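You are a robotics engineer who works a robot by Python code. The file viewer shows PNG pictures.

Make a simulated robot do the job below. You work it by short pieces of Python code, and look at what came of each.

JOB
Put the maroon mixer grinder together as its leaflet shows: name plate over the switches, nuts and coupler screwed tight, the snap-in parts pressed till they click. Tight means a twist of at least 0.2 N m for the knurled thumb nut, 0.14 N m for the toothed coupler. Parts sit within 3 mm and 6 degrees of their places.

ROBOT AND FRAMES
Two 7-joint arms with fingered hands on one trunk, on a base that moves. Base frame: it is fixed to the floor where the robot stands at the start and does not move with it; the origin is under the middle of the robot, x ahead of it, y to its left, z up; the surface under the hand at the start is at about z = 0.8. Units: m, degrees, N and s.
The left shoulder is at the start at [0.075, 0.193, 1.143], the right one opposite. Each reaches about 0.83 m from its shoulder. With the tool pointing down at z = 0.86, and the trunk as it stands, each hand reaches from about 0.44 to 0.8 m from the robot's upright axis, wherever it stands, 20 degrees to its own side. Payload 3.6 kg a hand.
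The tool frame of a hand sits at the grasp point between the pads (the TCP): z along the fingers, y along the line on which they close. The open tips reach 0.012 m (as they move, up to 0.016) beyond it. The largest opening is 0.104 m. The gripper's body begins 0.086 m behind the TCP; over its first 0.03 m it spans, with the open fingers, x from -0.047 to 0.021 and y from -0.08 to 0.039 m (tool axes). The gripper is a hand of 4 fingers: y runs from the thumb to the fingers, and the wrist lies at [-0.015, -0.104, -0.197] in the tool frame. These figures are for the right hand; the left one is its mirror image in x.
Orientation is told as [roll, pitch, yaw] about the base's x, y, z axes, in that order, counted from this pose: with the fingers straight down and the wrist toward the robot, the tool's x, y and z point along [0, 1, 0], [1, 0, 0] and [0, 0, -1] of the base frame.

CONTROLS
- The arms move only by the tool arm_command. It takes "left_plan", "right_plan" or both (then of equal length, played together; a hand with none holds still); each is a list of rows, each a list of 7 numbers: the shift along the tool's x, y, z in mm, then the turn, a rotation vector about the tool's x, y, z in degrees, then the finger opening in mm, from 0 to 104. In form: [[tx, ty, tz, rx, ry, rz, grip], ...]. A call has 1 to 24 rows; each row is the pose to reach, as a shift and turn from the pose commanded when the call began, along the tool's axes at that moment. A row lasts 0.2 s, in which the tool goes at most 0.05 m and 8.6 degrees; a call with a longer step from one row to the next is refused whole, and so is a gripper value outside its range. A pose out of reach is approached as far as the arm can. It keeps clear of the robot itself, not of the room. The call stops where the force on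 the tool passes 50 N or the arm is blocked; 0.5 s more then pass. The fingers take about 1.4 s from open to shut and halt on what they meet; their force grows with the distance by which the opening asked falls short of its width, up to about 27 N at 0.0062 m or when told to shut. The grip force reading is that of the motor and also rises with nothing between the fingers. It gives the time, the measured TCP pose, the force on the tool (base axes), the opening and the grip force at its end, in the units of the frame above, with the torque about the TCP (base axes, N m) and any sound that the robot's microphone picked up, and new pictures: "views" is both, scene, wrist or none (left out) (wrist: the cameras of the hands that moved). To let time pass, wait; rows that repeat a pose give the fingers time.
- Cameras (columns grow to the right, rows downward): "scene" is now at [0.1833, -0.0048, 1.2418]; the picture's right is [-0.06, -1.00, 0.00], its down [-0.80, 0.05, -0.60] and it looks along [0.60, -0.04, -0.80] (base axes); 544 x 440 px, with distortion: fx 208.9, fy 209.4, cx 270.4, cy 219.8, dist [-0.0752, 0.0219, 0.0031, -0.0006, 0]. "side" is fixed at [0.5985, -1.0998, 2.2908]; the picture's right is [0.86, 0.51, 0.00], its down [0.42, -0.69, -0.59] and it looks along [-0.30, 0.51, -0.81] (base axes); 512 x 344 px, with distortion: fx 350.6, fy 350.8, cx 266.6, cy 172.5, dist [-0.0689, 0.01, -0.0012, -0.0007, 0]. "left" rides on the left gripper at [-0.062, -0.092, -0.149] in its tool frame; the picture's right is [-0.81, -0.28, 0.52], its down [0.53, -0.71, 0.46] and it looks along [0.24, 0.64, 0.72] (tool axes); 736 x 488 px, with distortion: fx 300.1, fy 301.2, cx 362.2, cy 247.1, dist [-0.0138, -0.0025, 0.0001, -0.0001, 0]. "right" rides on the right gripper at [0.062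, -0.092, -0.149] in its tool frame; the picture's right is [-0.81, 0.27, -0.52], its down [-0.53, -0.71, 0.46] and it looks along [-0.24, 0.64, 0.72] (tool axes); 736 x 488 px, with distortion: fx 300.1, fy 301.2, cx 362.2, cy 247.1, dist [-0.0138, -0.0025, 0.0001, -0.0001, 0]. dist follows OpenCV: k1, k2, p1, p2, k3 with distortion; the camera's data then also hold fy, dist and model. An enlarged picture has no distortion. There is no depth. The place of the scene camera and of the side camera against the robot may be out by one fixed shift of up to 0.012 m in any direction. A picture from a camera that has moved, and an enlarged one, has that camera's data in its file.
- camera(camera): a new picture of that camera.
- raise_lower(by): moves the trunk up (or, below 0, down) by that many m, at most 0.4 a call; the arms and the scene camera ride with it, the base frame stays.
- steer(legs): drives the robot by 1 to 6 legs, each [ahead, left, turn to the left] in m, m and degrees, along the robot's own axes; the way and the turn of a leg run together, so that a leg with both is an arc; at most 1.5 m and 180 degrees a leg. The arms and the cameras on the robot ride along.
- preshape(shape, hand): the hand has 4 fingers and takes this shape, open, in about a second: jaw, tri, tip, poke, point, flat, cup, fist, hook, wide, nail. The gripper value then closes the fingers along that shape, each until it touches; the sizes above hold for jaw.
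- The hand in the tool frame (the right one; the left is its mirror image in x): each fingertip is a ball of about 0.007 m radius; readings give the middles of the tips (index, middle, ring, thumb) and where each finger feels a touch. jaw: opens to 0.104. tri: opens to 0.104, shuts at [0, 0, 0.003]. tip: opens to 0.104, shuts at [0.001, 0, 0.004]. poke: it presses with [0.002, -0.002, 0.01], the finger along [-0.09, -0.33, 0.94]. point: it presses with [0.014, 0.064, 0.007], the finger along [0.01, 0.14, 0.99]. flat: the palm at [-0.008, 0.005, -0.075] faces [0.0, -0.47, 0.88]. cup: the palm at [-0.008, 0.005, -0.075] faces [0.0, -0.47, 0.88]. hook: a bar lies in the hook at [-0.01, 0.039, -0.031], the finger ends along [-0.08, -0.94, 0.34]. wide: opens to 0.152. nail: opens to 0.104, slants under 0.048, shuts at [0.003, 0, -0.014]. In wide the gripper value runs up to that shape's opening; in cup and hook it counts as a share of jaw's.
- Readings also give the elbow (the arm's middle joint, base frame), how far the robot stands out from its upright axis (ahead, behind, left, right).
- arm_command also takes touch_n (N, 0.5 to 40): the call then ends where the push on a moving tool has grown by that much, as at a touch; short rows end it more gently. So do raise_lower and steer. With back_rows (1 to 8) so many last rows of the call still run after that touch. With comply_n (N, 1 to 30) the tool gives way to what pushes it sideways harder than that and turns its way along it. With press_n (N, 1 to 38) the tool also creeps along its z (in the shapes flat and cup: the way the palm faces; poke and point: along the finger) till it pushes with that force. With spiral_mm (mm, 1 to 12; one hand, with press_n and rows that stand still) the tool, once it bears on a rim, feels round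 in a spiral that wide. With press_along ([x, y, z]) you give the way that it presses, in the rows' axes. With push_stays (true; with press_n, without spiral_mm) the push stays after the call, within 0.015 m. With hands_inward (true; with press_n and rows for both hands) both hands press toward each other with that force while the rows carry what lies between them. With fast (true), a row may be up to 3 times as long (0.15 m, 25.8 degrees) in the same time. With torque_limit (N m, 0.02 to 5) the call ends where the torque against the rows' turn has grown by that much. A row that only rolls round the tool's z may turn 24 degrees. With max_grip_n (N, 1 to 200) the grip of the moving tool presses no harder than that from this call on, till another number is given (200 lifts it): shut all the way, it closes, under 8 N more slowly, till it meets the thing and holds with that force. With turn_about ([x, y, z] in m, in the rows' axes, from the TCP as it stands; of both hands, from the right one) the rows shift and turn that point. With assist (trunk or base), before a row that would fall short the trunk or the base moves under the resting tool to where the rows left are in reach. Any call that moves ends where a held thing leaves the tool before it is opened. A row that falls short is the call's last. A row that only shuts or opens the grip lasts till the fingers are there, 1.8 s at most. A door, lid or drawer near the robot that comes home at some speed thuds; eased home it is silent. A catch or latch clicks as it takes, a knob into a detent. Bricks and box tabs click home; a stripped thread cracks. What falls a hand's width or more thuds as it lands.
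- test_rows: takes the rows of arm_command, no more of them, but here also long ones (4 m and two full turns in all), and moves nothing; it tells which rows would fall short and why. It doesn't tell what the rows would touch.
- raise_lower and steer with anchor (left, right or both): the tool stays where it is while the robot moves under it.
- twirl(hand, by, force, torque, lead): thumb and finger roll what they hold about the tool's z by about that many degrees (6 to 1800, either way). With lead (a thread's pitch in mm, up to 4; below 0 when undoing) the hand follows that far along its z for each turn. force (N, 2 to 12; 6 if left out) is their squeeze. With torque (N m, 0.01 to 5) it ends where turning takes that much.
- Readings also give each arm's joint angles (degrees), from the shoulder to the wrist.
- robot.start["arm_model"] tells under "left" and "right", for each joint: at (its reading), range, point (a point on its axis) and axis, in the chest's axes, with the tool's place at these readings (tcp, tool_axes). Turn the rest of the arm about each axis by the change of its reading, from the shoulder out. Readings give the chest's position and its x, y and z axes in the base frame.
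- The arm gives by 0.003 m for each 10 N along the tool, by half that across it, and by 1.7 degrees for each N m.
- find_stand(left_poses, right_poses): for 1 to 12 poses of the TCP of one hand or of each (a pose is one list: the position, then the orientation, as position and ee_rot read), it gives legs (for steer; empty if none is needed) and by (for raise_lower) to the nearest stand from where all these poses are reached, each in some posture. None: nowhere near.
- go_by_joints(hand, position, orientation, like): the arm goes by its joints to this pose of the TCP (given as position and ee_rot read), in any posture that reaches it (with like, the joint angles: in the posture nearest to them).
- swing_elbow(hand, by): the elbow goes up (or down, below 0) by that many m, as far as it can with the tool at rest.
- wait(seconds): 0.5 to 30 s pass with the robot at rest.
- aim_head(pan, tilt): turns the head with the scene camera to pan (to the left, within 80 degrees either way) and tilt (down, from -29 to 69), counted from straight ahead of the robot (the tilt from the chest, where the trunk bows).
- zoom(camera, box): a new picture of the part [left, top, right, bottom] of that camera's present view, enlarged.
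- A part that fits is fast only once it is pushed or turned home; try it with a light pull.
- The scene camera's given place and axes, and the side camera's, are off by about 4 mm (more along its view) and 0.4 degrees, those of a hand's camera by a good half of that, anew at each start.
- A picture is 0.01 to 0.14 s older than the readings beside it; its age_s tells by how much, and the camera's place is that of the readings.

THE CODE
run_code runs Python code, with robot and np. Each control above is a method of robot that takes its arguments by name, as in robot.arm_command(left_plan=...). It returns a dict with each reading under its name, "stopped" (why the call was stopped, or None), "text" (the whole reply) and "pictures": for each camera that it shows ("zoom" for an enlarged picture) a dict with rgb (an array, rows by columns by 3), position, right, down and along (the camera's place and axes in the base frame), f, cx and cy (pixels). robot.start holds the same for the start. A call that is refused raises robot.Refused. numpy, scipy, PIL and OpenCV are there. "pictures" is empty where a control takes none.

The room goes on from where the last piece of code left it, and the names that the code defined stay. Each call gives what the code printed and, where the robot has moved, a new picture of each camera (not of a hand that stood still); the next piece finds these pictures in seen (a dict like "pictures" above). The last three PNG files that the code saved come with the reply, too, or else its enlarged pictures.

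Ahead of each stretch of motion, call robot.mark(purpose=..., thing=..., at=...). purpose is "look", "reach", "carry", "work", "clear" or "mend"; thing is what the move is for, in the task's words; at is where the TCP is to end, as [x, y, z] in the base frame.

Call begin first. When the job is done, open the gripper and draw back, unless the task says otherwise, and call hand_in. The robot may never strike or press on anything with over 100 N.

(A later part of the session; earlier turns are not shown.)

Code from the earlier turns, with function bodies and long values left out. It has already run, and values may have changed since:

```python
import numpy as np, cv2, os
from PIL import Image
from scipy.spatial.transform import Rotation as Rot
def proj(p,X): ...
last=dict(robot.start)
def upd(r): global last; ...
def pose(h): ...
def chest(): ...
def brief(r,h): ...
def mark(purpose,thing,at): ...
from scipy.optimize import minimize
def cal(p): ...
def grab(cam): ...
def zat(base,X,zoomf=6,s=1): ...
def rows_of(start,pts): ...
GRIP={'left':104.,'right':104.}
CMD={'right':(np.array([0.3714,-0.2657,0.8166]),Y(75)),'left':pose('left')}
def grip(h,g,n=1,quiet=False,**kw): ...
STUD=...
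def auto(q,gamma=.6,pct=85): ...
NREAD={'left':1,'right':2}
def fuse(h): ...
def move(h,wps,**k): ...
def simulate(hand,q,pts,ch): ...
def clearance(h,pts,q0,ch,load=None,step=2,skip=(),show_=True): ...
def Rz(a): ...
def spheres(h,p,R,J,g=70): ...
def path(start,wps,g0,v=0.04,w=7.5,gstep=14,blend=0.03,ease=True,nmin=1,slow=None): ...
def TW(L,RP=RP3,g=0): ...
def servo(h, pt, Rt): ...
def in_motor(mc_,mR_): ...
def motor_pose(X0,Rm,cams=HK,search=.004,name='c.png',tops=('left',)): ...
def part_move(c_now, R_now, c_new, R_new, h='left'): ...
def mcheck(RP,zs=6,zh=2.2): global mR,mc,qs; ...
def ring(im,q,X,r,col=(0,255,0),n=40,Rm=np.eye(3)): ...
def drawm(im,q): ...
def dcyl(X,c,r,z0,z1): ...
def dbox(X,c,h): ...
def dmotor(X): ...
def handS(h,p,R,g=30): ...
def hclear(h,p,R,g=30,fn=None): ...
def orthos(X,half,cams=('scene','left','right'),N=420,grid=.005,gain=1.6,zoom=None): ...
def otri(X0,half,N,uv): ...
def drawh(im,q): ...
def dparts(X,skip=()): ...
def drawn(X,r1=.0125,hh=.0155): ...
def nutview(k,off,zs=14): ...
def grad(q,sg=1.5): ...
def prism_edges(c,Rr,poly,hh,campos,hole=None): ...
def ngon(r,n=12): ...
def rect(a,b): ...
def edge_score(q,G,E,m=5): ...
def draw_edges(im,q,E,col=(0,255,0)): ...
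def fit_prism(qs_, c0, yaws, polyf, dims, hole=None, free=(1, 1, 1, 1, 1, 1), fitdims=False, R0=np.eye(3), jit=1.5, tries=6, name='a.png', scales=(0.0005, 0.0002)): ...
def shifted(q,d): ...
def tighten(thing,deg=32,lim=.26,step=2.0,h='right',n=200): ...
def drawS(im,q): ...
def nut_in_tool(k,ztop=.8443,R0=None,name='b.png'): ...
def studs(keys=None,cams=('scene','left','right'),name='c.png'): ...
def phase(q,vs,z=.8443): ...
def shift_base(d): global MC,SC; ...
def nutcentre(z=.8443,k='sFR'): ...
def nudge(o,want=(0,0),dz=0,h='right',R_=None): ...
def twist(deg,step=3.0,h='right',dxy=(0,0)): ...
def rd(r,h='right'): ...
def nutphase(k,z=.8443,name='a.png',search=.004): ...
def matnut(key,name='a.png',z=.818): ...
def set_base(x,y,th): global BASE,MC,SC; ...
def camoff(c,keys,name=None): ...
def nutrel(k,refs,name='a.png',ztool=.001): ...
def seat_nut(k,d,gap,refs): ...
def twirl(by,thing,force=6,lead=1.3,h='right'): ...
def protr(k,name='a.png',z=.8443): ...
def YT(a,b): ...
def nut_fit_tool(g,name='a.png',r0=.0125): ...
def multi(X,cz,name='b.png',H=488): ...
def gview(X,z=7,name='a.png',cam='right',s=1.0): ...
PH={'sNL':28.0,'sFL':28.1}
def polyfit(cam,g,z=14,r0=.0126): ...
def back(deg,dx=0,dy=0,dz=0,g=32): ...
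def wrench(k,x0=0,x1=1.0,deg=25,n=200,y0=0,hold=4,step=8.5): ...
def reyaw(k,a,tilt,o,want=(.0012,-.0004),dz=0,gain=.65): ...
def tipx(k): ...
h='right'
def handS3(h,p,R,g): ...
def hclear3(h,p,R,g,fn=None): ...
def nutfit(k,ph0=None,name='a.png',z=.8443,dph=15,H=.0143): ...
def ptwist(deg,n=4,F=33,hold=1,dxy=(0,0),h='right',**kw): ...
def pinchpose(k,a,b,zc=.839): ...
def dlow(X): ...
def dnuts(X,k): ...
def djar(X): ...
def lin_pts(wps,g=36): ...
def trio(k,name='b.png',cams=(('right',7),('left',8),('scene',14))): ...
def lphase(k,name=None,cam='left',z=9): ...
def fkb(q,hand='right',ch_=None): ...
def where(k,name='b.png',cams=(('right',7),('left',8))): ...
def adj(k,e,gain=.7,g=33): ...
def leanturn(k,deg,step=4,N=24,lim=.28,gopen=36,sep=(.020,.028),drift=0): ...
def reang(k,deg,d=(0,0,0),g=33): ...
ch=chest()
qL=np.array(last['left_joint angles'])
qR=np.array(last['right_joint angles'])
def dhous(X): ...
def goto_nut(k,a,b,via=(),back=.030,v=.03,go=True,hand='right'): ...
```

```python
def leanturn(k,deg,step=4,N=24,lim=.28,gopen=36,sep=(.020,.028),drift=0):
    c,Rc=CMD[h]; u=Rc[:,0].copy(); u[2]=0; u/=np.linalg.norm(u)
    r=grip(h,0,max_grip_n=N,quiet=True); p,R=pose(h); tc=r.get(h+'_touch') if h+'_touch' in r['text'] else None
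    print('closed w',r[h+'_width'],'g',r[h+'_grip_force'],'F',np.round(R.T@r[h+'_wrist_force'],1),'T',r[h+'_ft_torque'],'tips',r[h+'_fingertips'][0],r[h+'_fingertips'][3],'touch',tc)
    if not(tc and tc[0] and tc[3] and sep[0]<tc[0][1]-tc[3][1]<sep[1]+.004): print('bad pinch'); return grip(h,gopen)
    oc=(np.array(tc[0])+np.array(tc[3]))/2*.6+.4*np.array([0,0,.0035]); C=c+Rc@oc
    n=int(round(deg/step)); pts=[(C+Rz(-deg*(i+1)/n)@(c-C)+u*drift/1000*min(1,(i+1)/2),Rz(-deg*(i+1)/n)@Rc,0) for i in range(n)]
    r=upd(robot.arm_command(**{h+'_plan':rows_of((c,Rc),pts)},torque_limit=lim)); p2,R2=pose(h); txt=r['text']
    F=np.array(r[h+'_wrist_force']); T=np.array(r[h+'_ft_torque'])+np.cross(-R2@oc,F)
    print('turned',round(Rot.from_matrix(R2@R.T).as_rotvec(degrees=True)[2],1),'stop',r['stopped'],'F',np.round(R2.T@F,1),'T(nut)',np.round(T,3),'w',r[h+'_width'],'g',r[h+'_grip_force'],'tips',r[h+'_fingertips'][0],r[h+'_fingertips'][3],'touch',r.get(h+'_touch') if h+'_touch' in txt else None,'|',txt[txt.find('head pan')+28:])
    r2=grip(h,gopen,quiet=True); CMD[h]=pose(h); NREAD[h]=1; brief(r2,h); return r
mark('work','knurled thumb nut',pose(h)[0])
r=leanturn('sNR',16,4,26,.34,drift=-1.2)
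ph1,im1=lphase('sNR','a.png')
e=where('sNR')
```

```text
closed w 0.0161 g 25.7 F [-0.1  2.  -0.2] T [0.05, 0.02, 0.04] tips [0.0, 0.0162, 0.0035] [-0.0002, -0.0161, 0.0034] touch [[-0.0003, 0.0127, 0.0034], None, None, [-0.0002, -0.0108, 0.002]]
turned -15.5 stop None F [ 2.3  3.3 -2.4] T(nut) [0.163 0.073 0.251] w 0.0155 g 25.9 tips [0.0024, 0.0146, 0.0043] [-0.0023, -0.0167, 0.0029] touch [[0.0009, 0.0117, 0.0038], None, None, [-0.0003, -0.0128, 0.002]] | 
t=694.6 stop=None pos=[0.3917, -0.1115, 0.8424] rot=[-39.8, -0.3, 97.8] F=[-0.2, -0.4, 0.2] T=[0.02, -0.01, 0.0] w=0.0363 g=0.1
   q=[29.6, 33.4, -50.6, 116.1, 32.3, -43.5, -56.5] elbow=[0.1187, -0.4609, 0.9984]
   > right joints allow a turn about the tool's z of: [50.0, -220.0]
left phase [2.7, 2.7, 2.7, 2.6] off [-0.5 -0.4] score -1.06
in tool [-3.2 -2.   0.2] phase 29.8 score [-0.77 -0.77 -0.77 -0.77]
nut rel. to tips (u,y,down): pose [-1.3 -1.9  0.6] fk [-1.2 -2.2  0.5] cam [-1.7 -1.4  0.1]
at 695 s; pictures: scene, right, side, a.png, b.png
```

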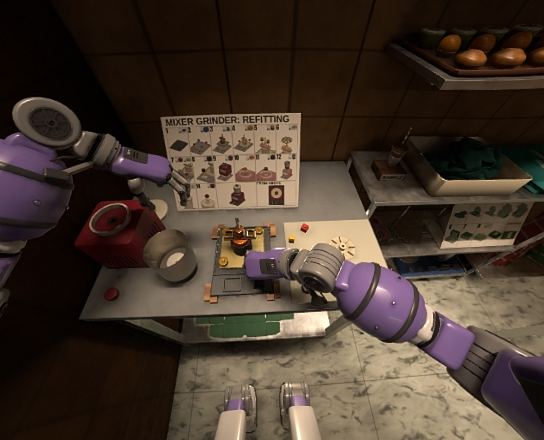

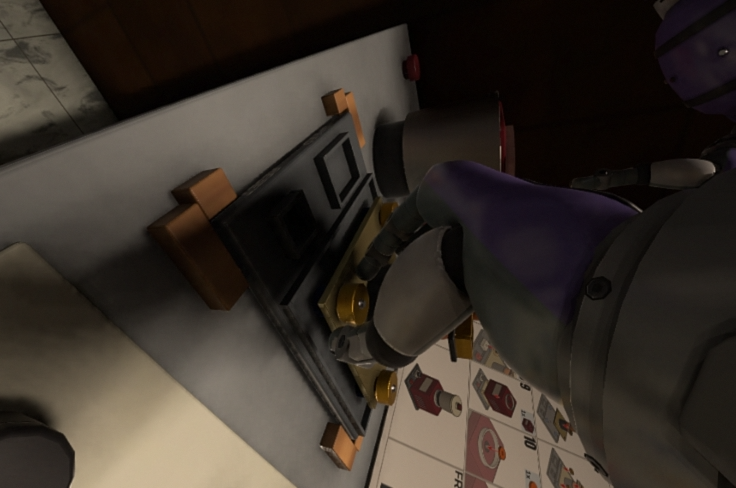

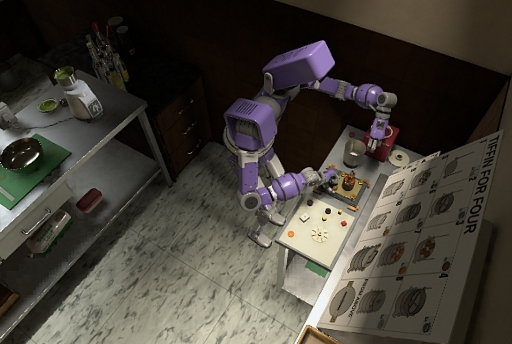

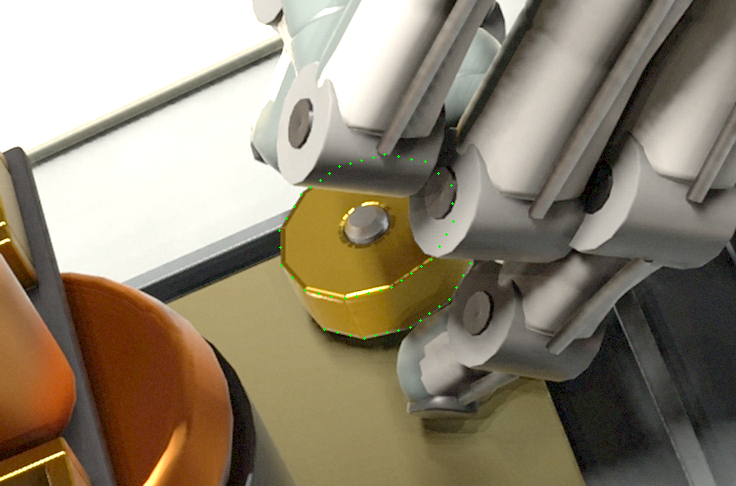

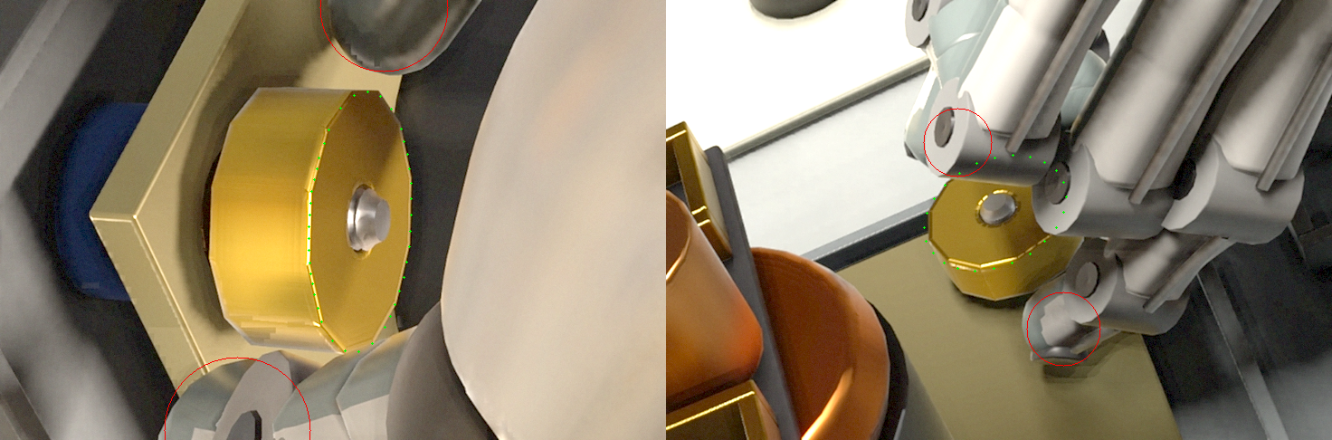

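```python
PH['sNR']=2.7
ph,_=lphase('sFR',None)
via=[(np.array([.43,-.165,.882]),YT(72,0),37)]
goto_nut('sFR',48,40,via=via,go=False)
```

```text
left phase [0.9, 0.9, 0.9, 0.9] off [-0.2 -0.5] score -1.58
[(5, 'tip'), (12, 'tip'), (15, 'tip'), (13, 'tip'), (15, 'tip'), (12, 'ringf'), (11, 'dip'), (7, 'pip'), (9, 'pip'), (9, 'pip'), (14, 'pip'), (18, 'tip'), (15, 'tip'), (12, 'tip'), (13, 'tip'), (11, 'tip'), (6, 'tip'), (5, 'tip'), (5, 'tip'), (5, 'tip')]
  min: wall/pip@0 432, back/mcp@15 281, leaf/mcp@15 63, housing/pip@0 265, jar/pip@0 123, table/ringf@19 38, trunk/@1 125 | margin 22 err 0.1
at 695 s; pictures: 1651_zoom.png
```

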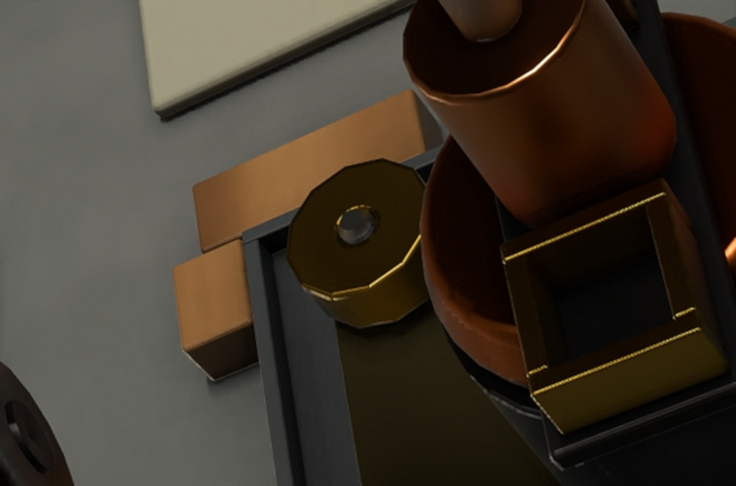

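```python
via=[(np.array([.43,-.182,.885]),YT(72,0),37)]
e=goto_nut('sFR',49,40,via=via)
```

```text
[(5, 'tip'), (12, 'tip'), (15, 'tip'), (14, 'tip'), (17, 'tip'), (19, 'ringf'), (18, 'dip'), (20, 'pip'), (26, 'pip'), (24, 'pip'), (22, 'pip'), (22, 'tip'), (16, 'tip'), (13, 'tip'), (14, 'tip'), (11, 'tip'), (6, 'tip'), (5, 'tip'), (5, 'tip'), (5, 'tip')]
  min: wall/pip@0 432, back/mcp@15 281, leaf/mcp@15 62, housing/pip@0 265, jar/pip@0 123, table/ringf@19 38, trunk/@1 125 | margin 21 err 0.1
t=699.0 stop=None pos=[0.4975, -0.1167, 0.8425] rot=[39.6, 0.2, 48.1] F=[-0.1, 0.1, 0.3] T=[-0.04, 0.02, -0.01] w=0.0337 g=0.0
   q=[55.3, 11.0, -28.9, 54.9, 76.7, -73.5, -27.9] elbow=[0.2525, -0.3532, 1.0289]
   > right joints allow a turn about the tool's z of: [120.0, -20.0]
   meas-cmd [ 2.5 -2.5  0.5]
in tool [ 4.9 -1.6  1.7] phase 0.9 score [-1.03 -1.03 -1.03 -1.03]
nut rel. to tips (u,y,down): pose [3.7 0.2 0.7] fk [3.1 1.5 0.9] cam [ 2.4 -0.5  2.6]
at 699 s; pictures: scene, right, side, b.png
```

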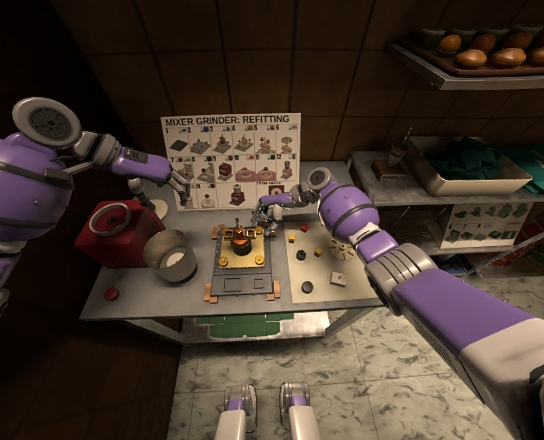

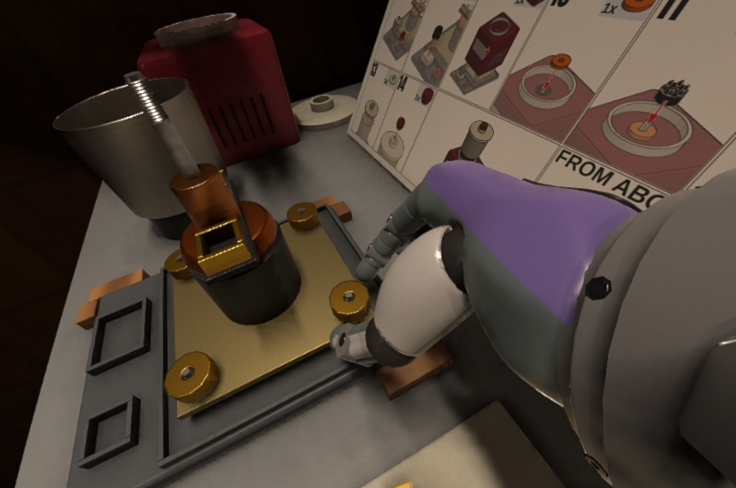

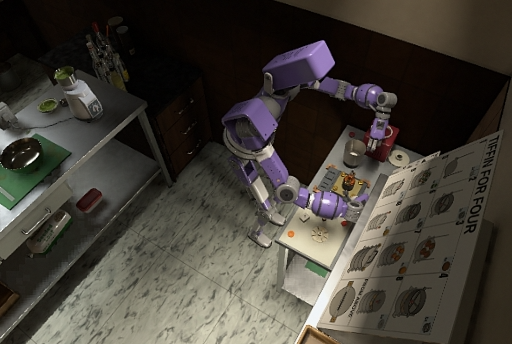

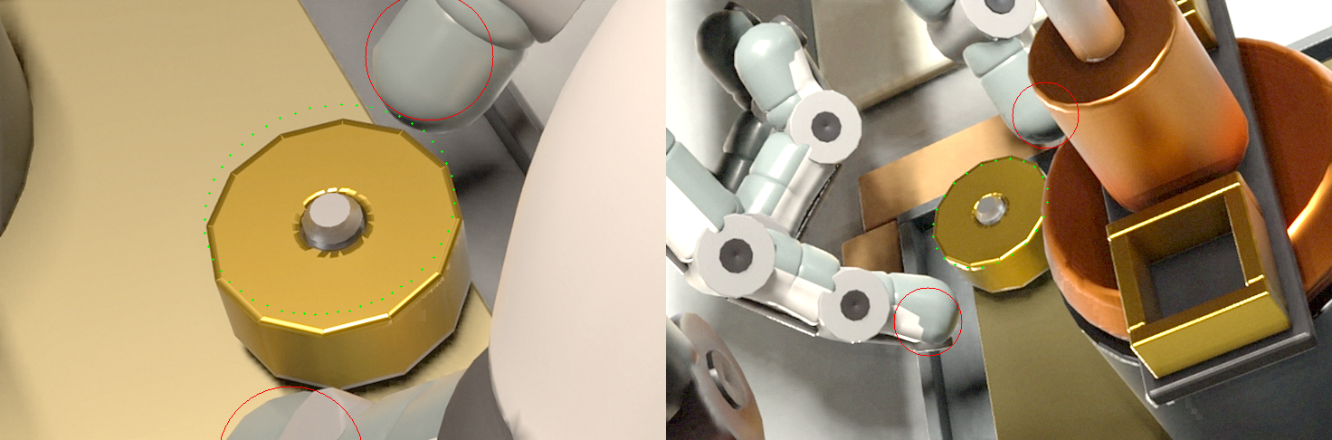

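```python
p,R=pose(h); u=R[:,0].copy(); u[2]=0; u/=np.linalg.norm(u)
e=adj('sFR',u*.0029+[0,0,-.0012],.7)
```

```text
in tool [ 3.  -0.8  0.1] phase 0.8 score [-1.03 -1.03 -1.03 -1.03]
nut rel. to tips (u,y,down): pose [ 1.7 -0.   0.7] fk [0.9 0.5 1.7] cam [-0.1  0.3  2.3]
at 700 s; pictures: scene, side, b.png
```

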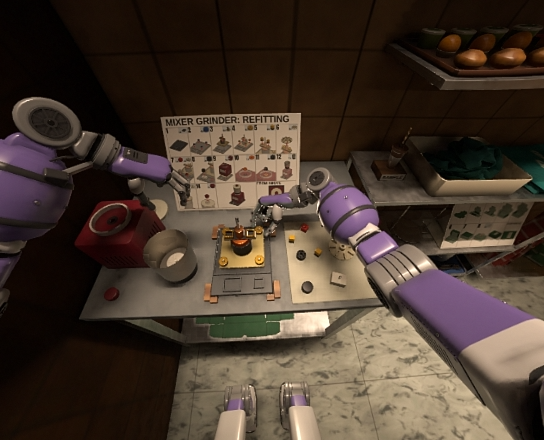

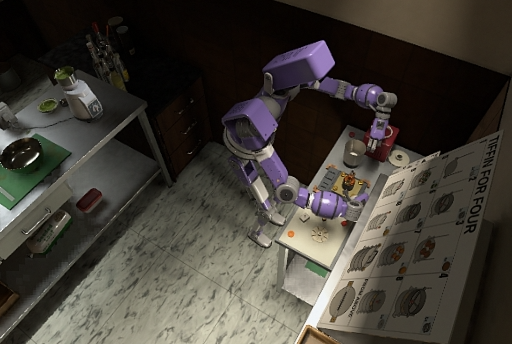

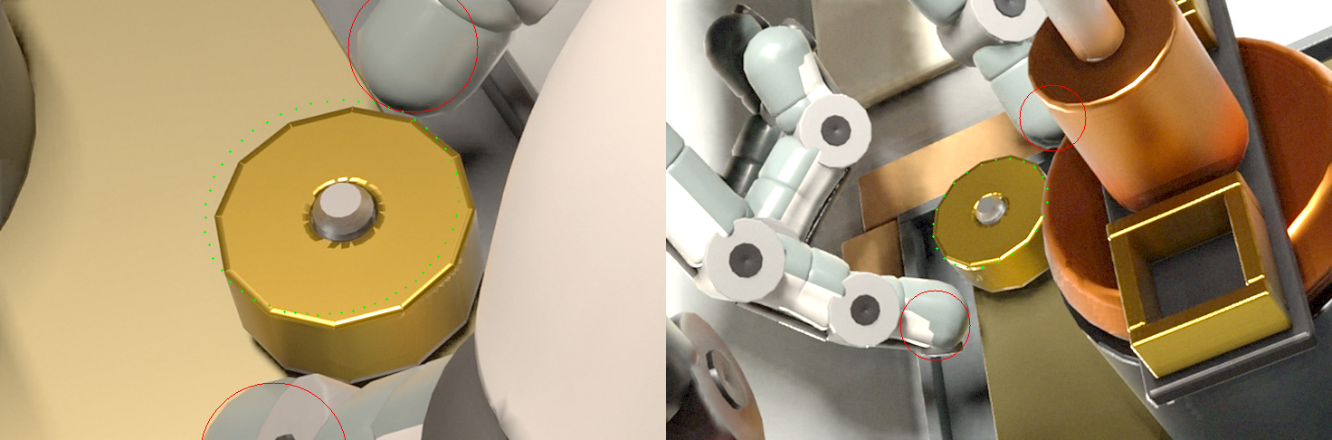

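```python
mark('work','knurled thumb nut',pose(h)[0])
r=leanturn('sFR',20,4,26,.32,drift=0.3)
ph1,im1=lphase('sFR','a.png')
e=where('sFR')
```

```text
closed w 0.0165 g 25.6 F [ 0.4  2.  -0.6] T [0.04, -0.01, 0.0] tips [0.0018, 0.0163, 0.0038] [0.0, -0.0159, 0.003] touch [[0.0009, 0.0116, 0.0029], None, None, [-0.0004, -0.0109, 0.0031]]
turned -19.7 stop None F [ 3.5 -1.7 -1.6] T(nut) [-0.029  0.032  0.286] w 0.0165 g 25.9 tips [0.0018, 0.0163, 0.0038] [-0.0032, -0.0145, 0.0012] touch [[0.0004, 0.0132, 0.0037], None, None, [-0.0024, -0.0112, 0.0025]] | 
t=704.8 stop=None pos=[0.4958, -0.1153, 0.8417] rot=[39.5, 0.3, 28.0] F=[0.7, -0.3, -0.1] T=[0.02, -0.02, 0.0] w=0.0377 g=0.1
   q=[42.3, 15.2, -26.4, 76.7, 65.2, -60.3, -3.7] elbow=[0.1945, -0.3788, 0.996]
   > right joints allow a turn about the tool's z of: [130.0, -50.0]
left phase [26.0, 26.0, 26.0, 26.0] off [-0.2 -0.5] score -1.32
in tool [ 3.6 -1.4 -0.4] phase 26.6 score [-0.96 -0.96 -0.96 -0.96]
nut rel. to tips (u,y,down): pose [ 1.4 -1.  -0.1] fk [0.8 0.5 0.1] cam [-0.1 -0.5  1.2]
at 705 s; pictures: scene, right, side, a.png, b.png
```

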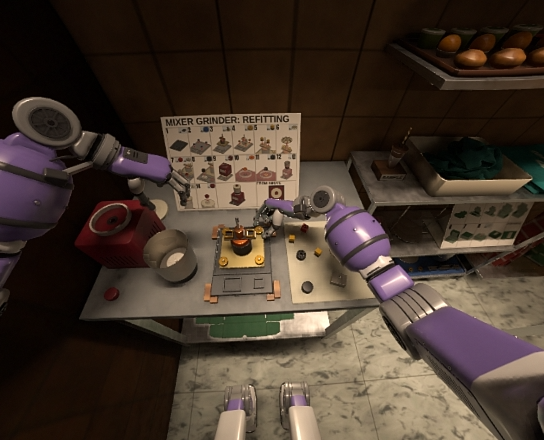

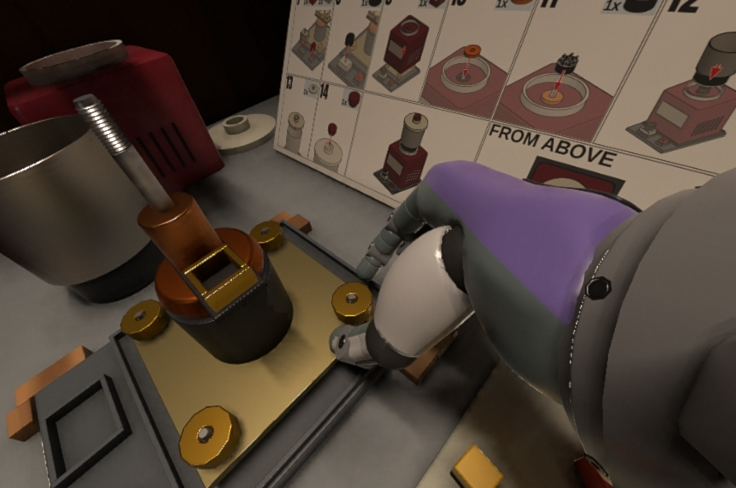

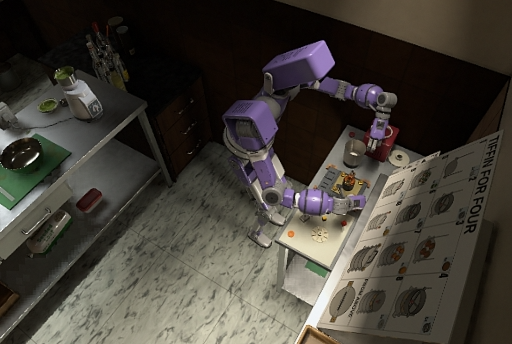

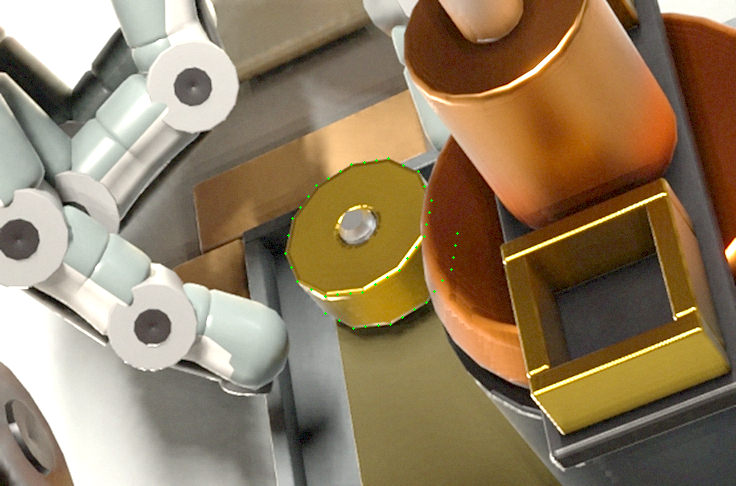

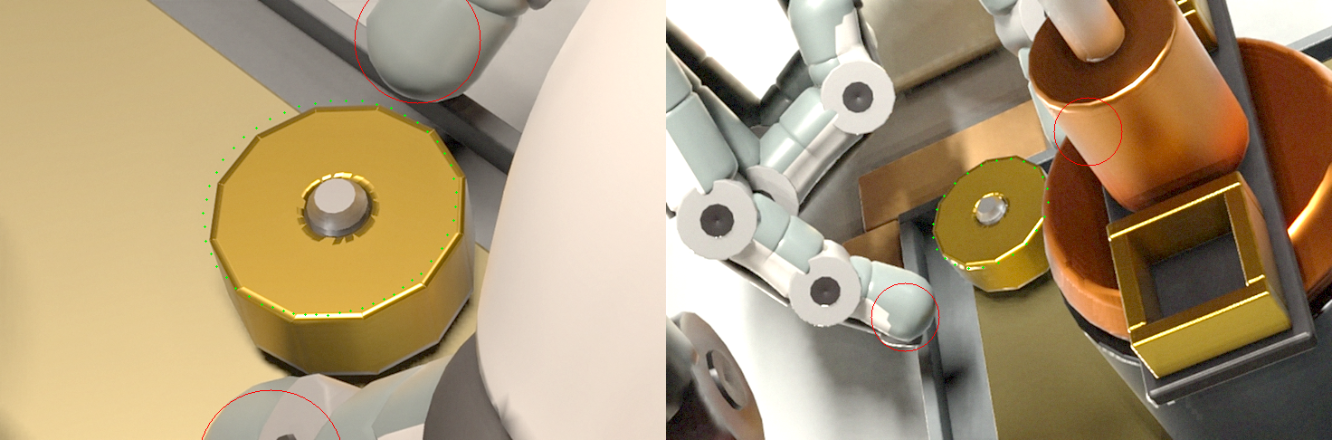

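```python
PH['sFR']=26.0
phFL,_=lphase('sFL',None); phFLr,_=lphase('sFL','a.png',cam='right',z=12)
h='left'
pp,Rp=pinchpose('sFL',-43,-35,zc=.8393); t=pp-Rp[:,2]*.055
CMD[h]=pose(h); NREAD[h]=1
wps=[(np.array([.505,.055,.95]),YT(-55,-22),60),(t,Rp,38)]
pts=path(CMD[h],wps,104,v=.025,w=6,blend=.04)
print([(round(a_*1000),n) for a_,n in [min((min(dmotor(X),djar(X),dhous(X))-r_,n) for n,X,r_ in handS(h,p_,R_,g_)) for p_,R_,g_ in pts]])
_=clearance(h,pts,np.array(last[h+'_joint angles']),chest(),skip=('motor',),step=2)
```

```text
left phase [1.1, 1.1, 1.1, 1.1] off [-0.5 -0. ] score -1.33
right phase [1.0, 1.0, 1.0, 1.0] off [ 0.1 -0.8] score -1.32
[(64, 'tip'), (53, 'tip'), (43, 'tip'), (34, 'tip'), (30, 'tip'), (30, 'tip'), (34, 'tk'), (43, 'tk'), (50, 'thenar'), (49, 'flange')]
0 [0.467 0.088 1.002] [ 54  42 -20  99  81 -92 -42] e0 m23 elb [0.21 0.28 1.09] wall/elbow 30
2 [0.483 0.074 0.981] [ 55  38 -22  90  80 -91 -37] e0 m24 elb [0.22 0.26 1.08] jar/tip 45
4 [0.497 0.06  0.958] [ 56  34 -23  82  80 -89 -32] e0 m26 elb [0.23 0.24 1.07] jar/tip 33
6 [0.509 0.038 0.927] [ 56  29 -23  73  79 -85 -28] e0 m30 elb [0.24 0.22 1.06] jar/tip 42
8 [0.515 0.015 0.894] [ 54  25 -22  66  79 -81 -27] e0 m34 elb [0.24 0.2  1.05] jar/thenar 52
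9 [0.516 0.01  0.887] [ 54  24 -22  64  79 -80 -26] e0 m35 elb [0.24 0.2  1.05] housing/fore 48
  min: wall/elbow@0 30, back/mcp@9 276, leaf/ringf@9 74, housing/fore@9 48, jar/tip@4 33, table/ringf@9 87, trunk/@9 184 | margin 23 err 0.0
at 705 s; pictures: a.png
```

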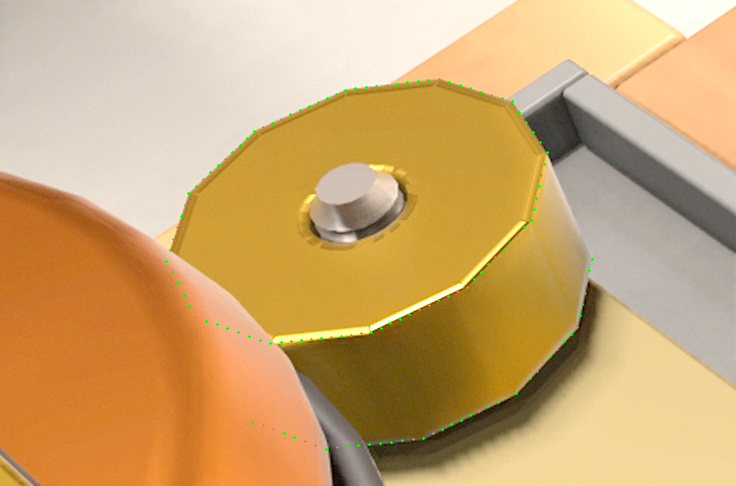

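```python
pp,Rp=pinchpose('sFL',-42,-35,zc=.8393); t=pp-Rp[:,2]*.055
mark('reach','knurled thumb nut',t)
r=upd(robot.preshape(shape='tip',hand=h)); GRIP[h]=104
wps=[(np.array([.505,.055,.95]),YT(-55,-22),60),(t,Rp,38)]
r=move(h,wps,v=.025,w=6,blend=.04,hold=1)
pts=path(CMD[h],[(pp,Rp,34),(pinchpose('sFL',-62,-35,zc=.8393)[0],YT(-62,-35),34)],38,v=.02,w=6)
_=clearance(h,pts,np.array(last[h+'_joint angles']),chest(),skip=('motor',),step=1)
multi([.42,.13,.96],(('scene',3),('side',5)),'a.png')
```

```text
t=708.9 stop=None pos=[0.5149, 0.0083, 0.8881] rot=[-35.0, -0.1, -42.2] F=[-0.4, -0.5, -0.5] T=[0.01, 0.01, -0.03] w=0.0361 g=0.1
   q=[53.3, 24.6, -21.7, 65.8, 79.1, -79.0, -25.3] elbow=[0.232, 0.1983, 1.0444]
   > left joints allow a turn about the tool's z of: [30.0, -140.0]
   meas-cmd [-0.7 -1.9  0.9]
0 [0.511 0.005 0.879] [ 52  24 -22  66  79 -78 -25] e0 m37 elb [0.23 0.19 1.04] housing/fore 43
1 [ 0.505 -0.002  0.864] [ 51  24 -22  66  78 -76 -26] e0 m39 elb [0.22 0.19 1.03] housing/fore 33
2 [ 0.499 -0.009  0.852] [ 49  23 -23  66  78 -75 -27] e0 m40 elb [0.22 0.19 1.03] housing/fore 26
3 [ 0.496 -0.012  0.845] [ 51  22 -23  63  78 -76 -30] e0 m39 elb [0.22 0.18 1.03] housing/fore 24
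4 [ 0.495 -0.013  0.842] [ 54  20 -25  57  79 -80 -36] e0 m35 elb [0.24 0.17 1.04] jar/fore 26
5 [ 0.495 -0.014  0.842] [ 58  19 -27  50  80 -83 -43] e0 m32 elb [0.26 0.16 1.05] jar/fore 31
6 [ 0.495 -0.014  0.842] [ 61  17 -28  45  80 -86 -47] e0 m29 elb [0.27 0.15 1.06] jar/fore 35
7 [ 0.495 -0.014  0.842] [ 63  16 -29  42  80 -87 -50] e0 m28 elb [0.28 0.15 1.07] jar/fore 38
  min: wall/elbow@0 113, back/wrist@7 266, leaf/mcp@7 64, housing/fore@3 24, jar/fore@3 25, table/ringf@5 42, trunk/@2 172 | margin 28 err 0.1
at 709 s; pictures: scene, left, side, a.png
```

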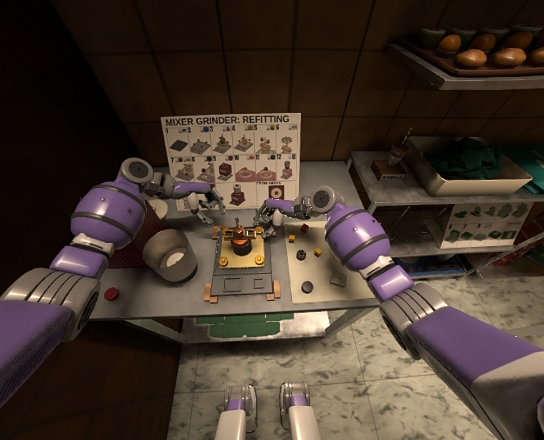

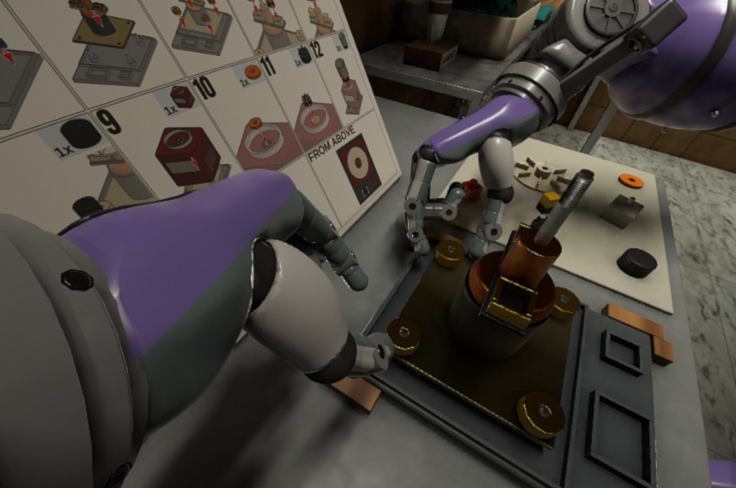

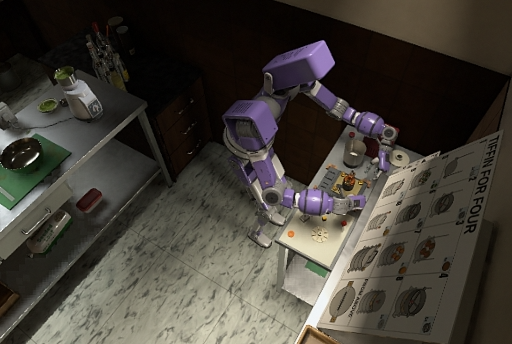

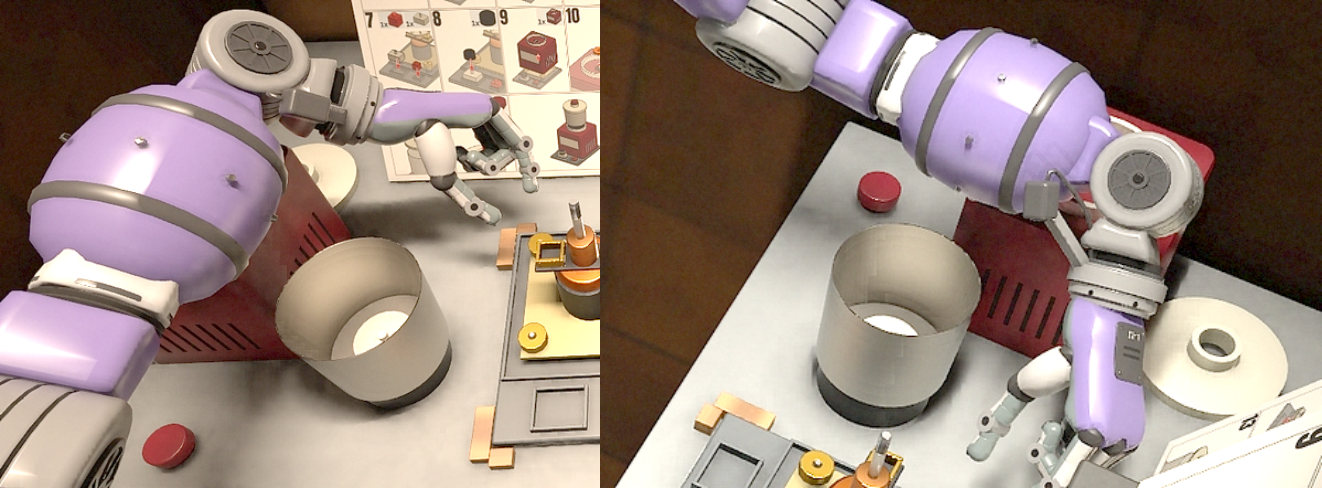

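```python
p,R=pose(h); o=simulate(h,np.array(last[h+'_joint angles']),[(p,R,36)],chest()); S=spheres(h,p,R,o[0][3],36)
ims=[]
for cam,z in (('scene',2.5),('side',4)):
    q=cal(zat(grab(cam),np.array([.42,.15,1.0]),z)); im=auto(q)
    for n,X,r_ in S:
        if n in('fore','wrist','flange','cam','elbow'):
            v=X-q['position']; a=np.cross(v,[0,0,1]); a/=np.linalg.norm(a); b=np.cross(v,a); b/=np.linalg.norm(b)
            for u_,v_ in proj(q,np.array([X+r_*(a*np.cos(t_)+b*np.sin(t_)) for t_ in np.linspace(0,6.28,40)])): cv2.circle(im,(int(u_),int(v_)),1,(0,255,0),-1)
    ims.append(cv2.resize(im,(int(im.shape[1]*480/im.shape[0]),480)))
Image.fromarray(np.hstack(ims)).save('a.png')
```

```text
at 709 s; pictures: a.png
```

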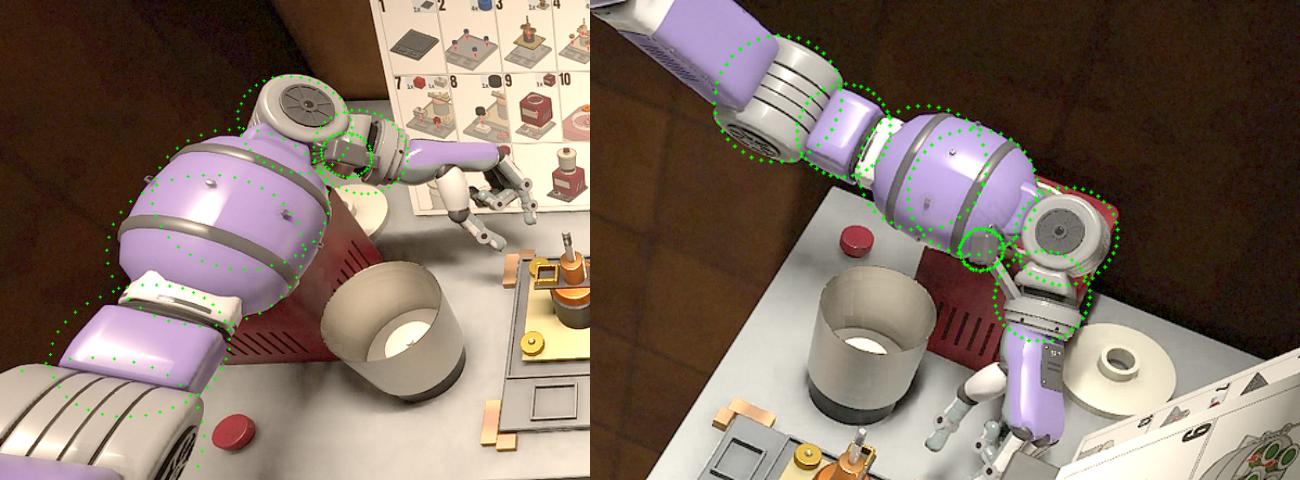

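```python
def nutfit(k,ph0=None,name='a.png',z=.8443,dph=15,H=.010):
    g=np.array([*STUD[k][:2],z]); q=cal(zat(grab(h),g-[0,0,.004],7)); p,R=pose(h); G=grad(q,1.5); res=[]
    phs=np.arange(0,30,7.5) if ph0 is None else [ph0]
    for ph in phs:
      for dx in (-2,0,2):
        for dy in (-2,0,2):
            f=lambda x:-edge_score(q,G,prism_edges(g+[x[0]/1000,x[1]/1000,0],Rz(ph+x[2]),ngon(.0126),H,q['position']),m=6)
            x0=np.array([dx,dy,0.]); s=minimize(f,x0,method='Nelder-Mead',options=dict(xatol=.03,fatol=1e-5,maxfev=120,initial_simplex=[x0,x0+[.6,0,0],x0+[0,.6,0],x0+[0,0,2]])); res.append((s.fun,ph+s.x[2],s.x))
    res.sort(key=lambda a:a[0]); f,ph,d=res[0]; X=g+[d[0]/1000,d[1]/1000,0]
    im=auto(q); draw_edges(im,q,prism_edges(X,Rz(ph),ngon(.0126),H,q['position']))
    if name: Image.fromarray(im).save(name)
    o=R.T@(X-p); print('in tool',np.round(o*1000,1),'phase',round(ph%30,1),'score',np.round([a[0] for a in res[:4]],2)); return o,ph%30
def where(k,name='b.png',cams=(('right',8),('left',7),('scene',14))):
    p,R=pose(h); pf,Rf=fkb(last[h+'_joint angles'],h,chest()); X=np.array([*STUD[k][:2],.8393]); u=R[:,0].copy(); u[2]=0; u/=np.linalg.norm(u); y=R[:,1]
    def uyv(d): return np.round(np.array([d@u,d@y,-d[2]])*1000,1)
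    B=R@np.array([0,0,.0033]); m=1 if h=='right' else -1
    o,ph=nutfit(k,None,name=None); cp=np.array([.062*m,-.092,-.149]); d=o-cp; d/=np.linalg.norm(d)
    ob=R.T@(X+[0,0,.005]-(.6*pf+.4*p)); oc=o+d*((ob-o)@d)-(np.array([.001,-.0004,0]) if m==1 else 0)
    e=R@oc-[0,0,.005]-B
    print('nut rel. to tips (u,y,down): pose',uyv(X-p-B),'fk',uyv(X-pf-B),'cam',uyv(e))
    trio(k,name,cams); return e
mark('reach','knurled thumb nut',pp)
r=move(h,[(pp-Rp[:,2]*.010,Rp,36),(pp,Rp,35)],v=.015,slow=[1,.3],hold=1)
e=where('sFL')
```

```text
t=710.7 stop=None pos=[0.4942, -0.0126, 0.8432] rot=[-34.8, -0.1, -42.2] F=[0.0, 0.4, 0.2] T=[-0.03, -0.04, 0.02] w=0.0363 g=0.1
   q=[48.1, 22.5, -22.6, 66.5, 77.4, -74.3, -27.4] elbow=[0.2162, 0.1878, 1.0223]
   > left joints allow a turn about the tool's z of: [30.0, -140.0]
   meas-cmd [-0.3  0.6  1. ]
in tool [-1.9  0.8 -0. ] phase 15.7 score [-0.79 -0.79 -0.79 -0.78]
nut rel. to tips (u,y,down): pose [-0.4  0.6  1.2] fk [0.5 1.1 0.7] cam [0.4 0.7 1.1]
at 711 s; pictures: scene, left, side, b.png
```

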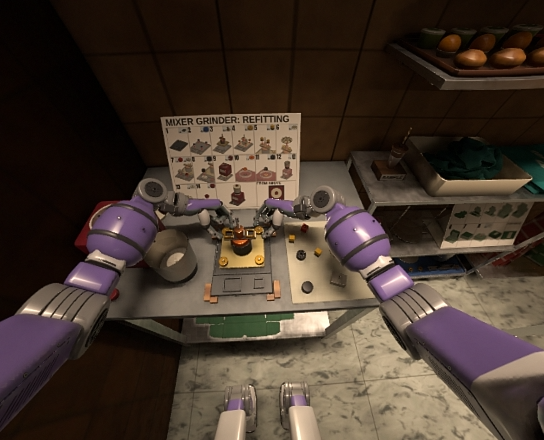

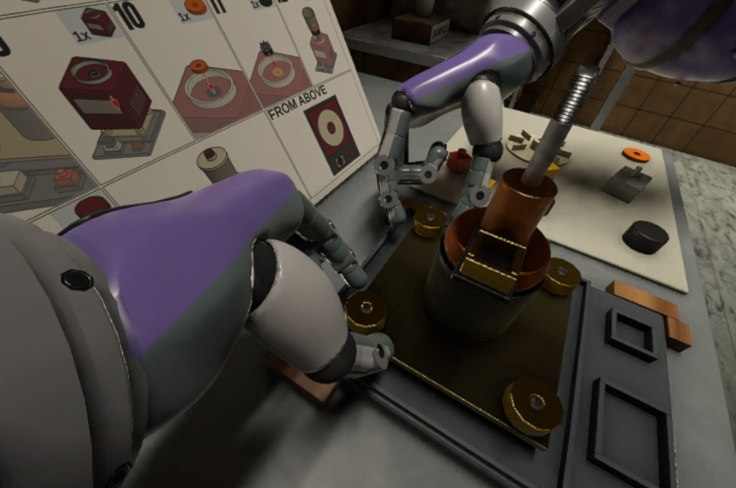

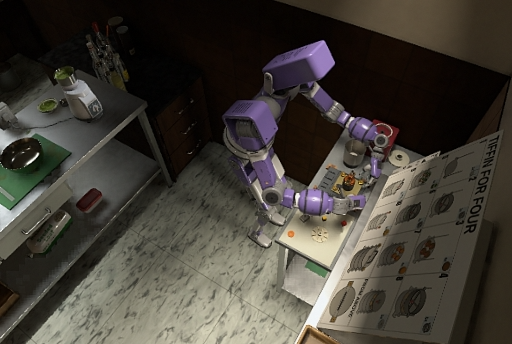

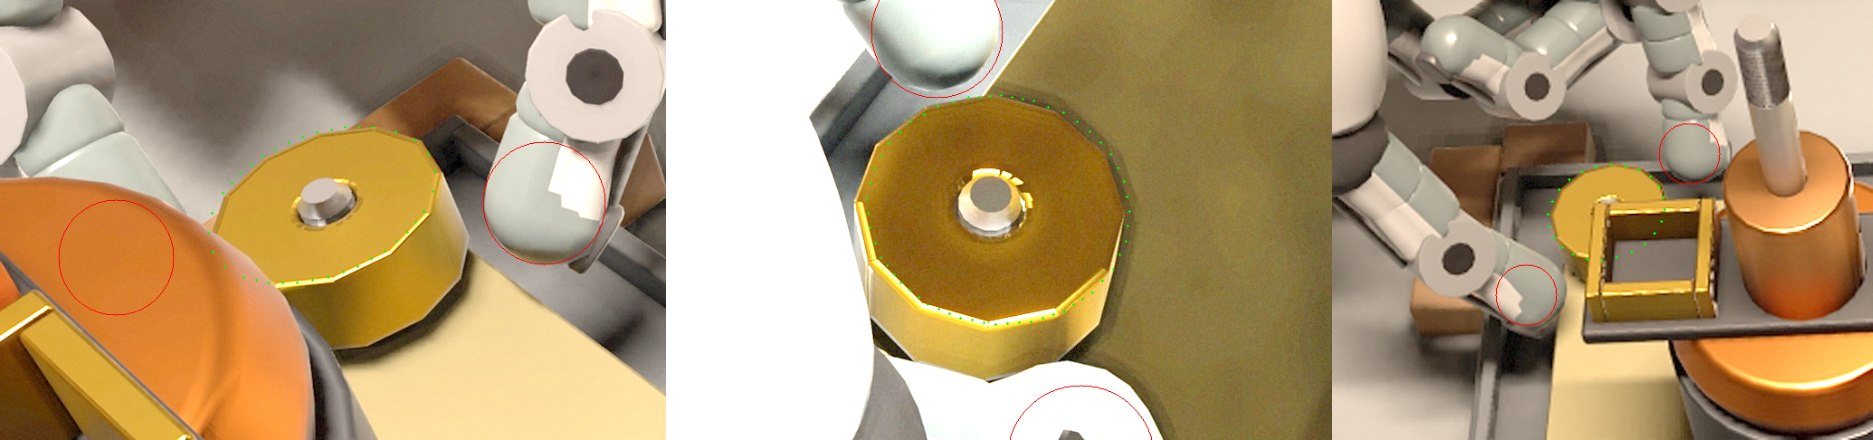

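```python
c,Rc=CMD[h]; C=c+Rc@np.array([0,0,.0035]); pts=[(C+Rz(-a)@(c-C),Rz(-a)@Rc,35) for a in (8,16,22,27)]
t=robot.test_rows(left_plan=rows_of((c,Rc),pts))['text']; print(t[:100])
if 'every row' in t:
    mark('work','knurled thumb nut',pose(h)[0])
    r=leanturn('sFL',27,3.9,26,.32)
    ph,_=lphase('sFL','a.png',cam='right',z=12)
    e=where('sFL')
```

```text
every row is in reach
left fingertips at the last pose, as now bent (base frame): [[0.501, -0.037, 0
closed w 0.0199 g 26.1 F [-0.1  0.2 -0.5] T [-0.01, 0.02, -0.03] tips [-0.0008, 0.0167, 0.0034] [0.0002, -0.0175, 0.0025] touch [[0.0004, 0.0112, 0.0028], None, None, [0.0003, -0.0123, 0.0029]]
turned -26.1 stop None F [ 0.2 -1.8  0.1] T(nut) [-0.045 -0.061  0.213] w 0.019 g 26.9 tips [0.0003, 0.0145, 0.0023] [-0.0035, -0.017, 0.0022] touch [[-0.0007, 0.0105, 0.0025], None, None, [-0.0029, -0.0127, 0.0016]] | 
t=716.0 stop=None pos=[0.4944, -0.0149, 0.8416] rot=[-35.0, -0.1, -69.0] F=[-0.3, -0.2, -0.2] T=[0.01, 0.03, -0.02] w=0.0356 g=0.1
   q=[69.3, 12.1, -30.3, 28.4, 79.1, -90.5, -60.1] elbow=[0.301, 0.1289, 1.0896]
   > left joints allow a turn about the tool's z of: [0.0, -150.0]
right phase [25.7, 25.6, 25.6, 25.6] off [ 0.1 -0.9] score -1.14
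in tool [-1.6 -1.1 -2.2] phase 25.7 score [-0.77 -0.76 -0.76 -0.73]
nut rel. to tips (u,y,down): pose [ 0.8 -0.6 -0.4] fk [1.  0.5 0.3] cam [ 1.6 -0.5  0.5]
at 716 s; pictures: scene, left, side, a.png, b.png
```

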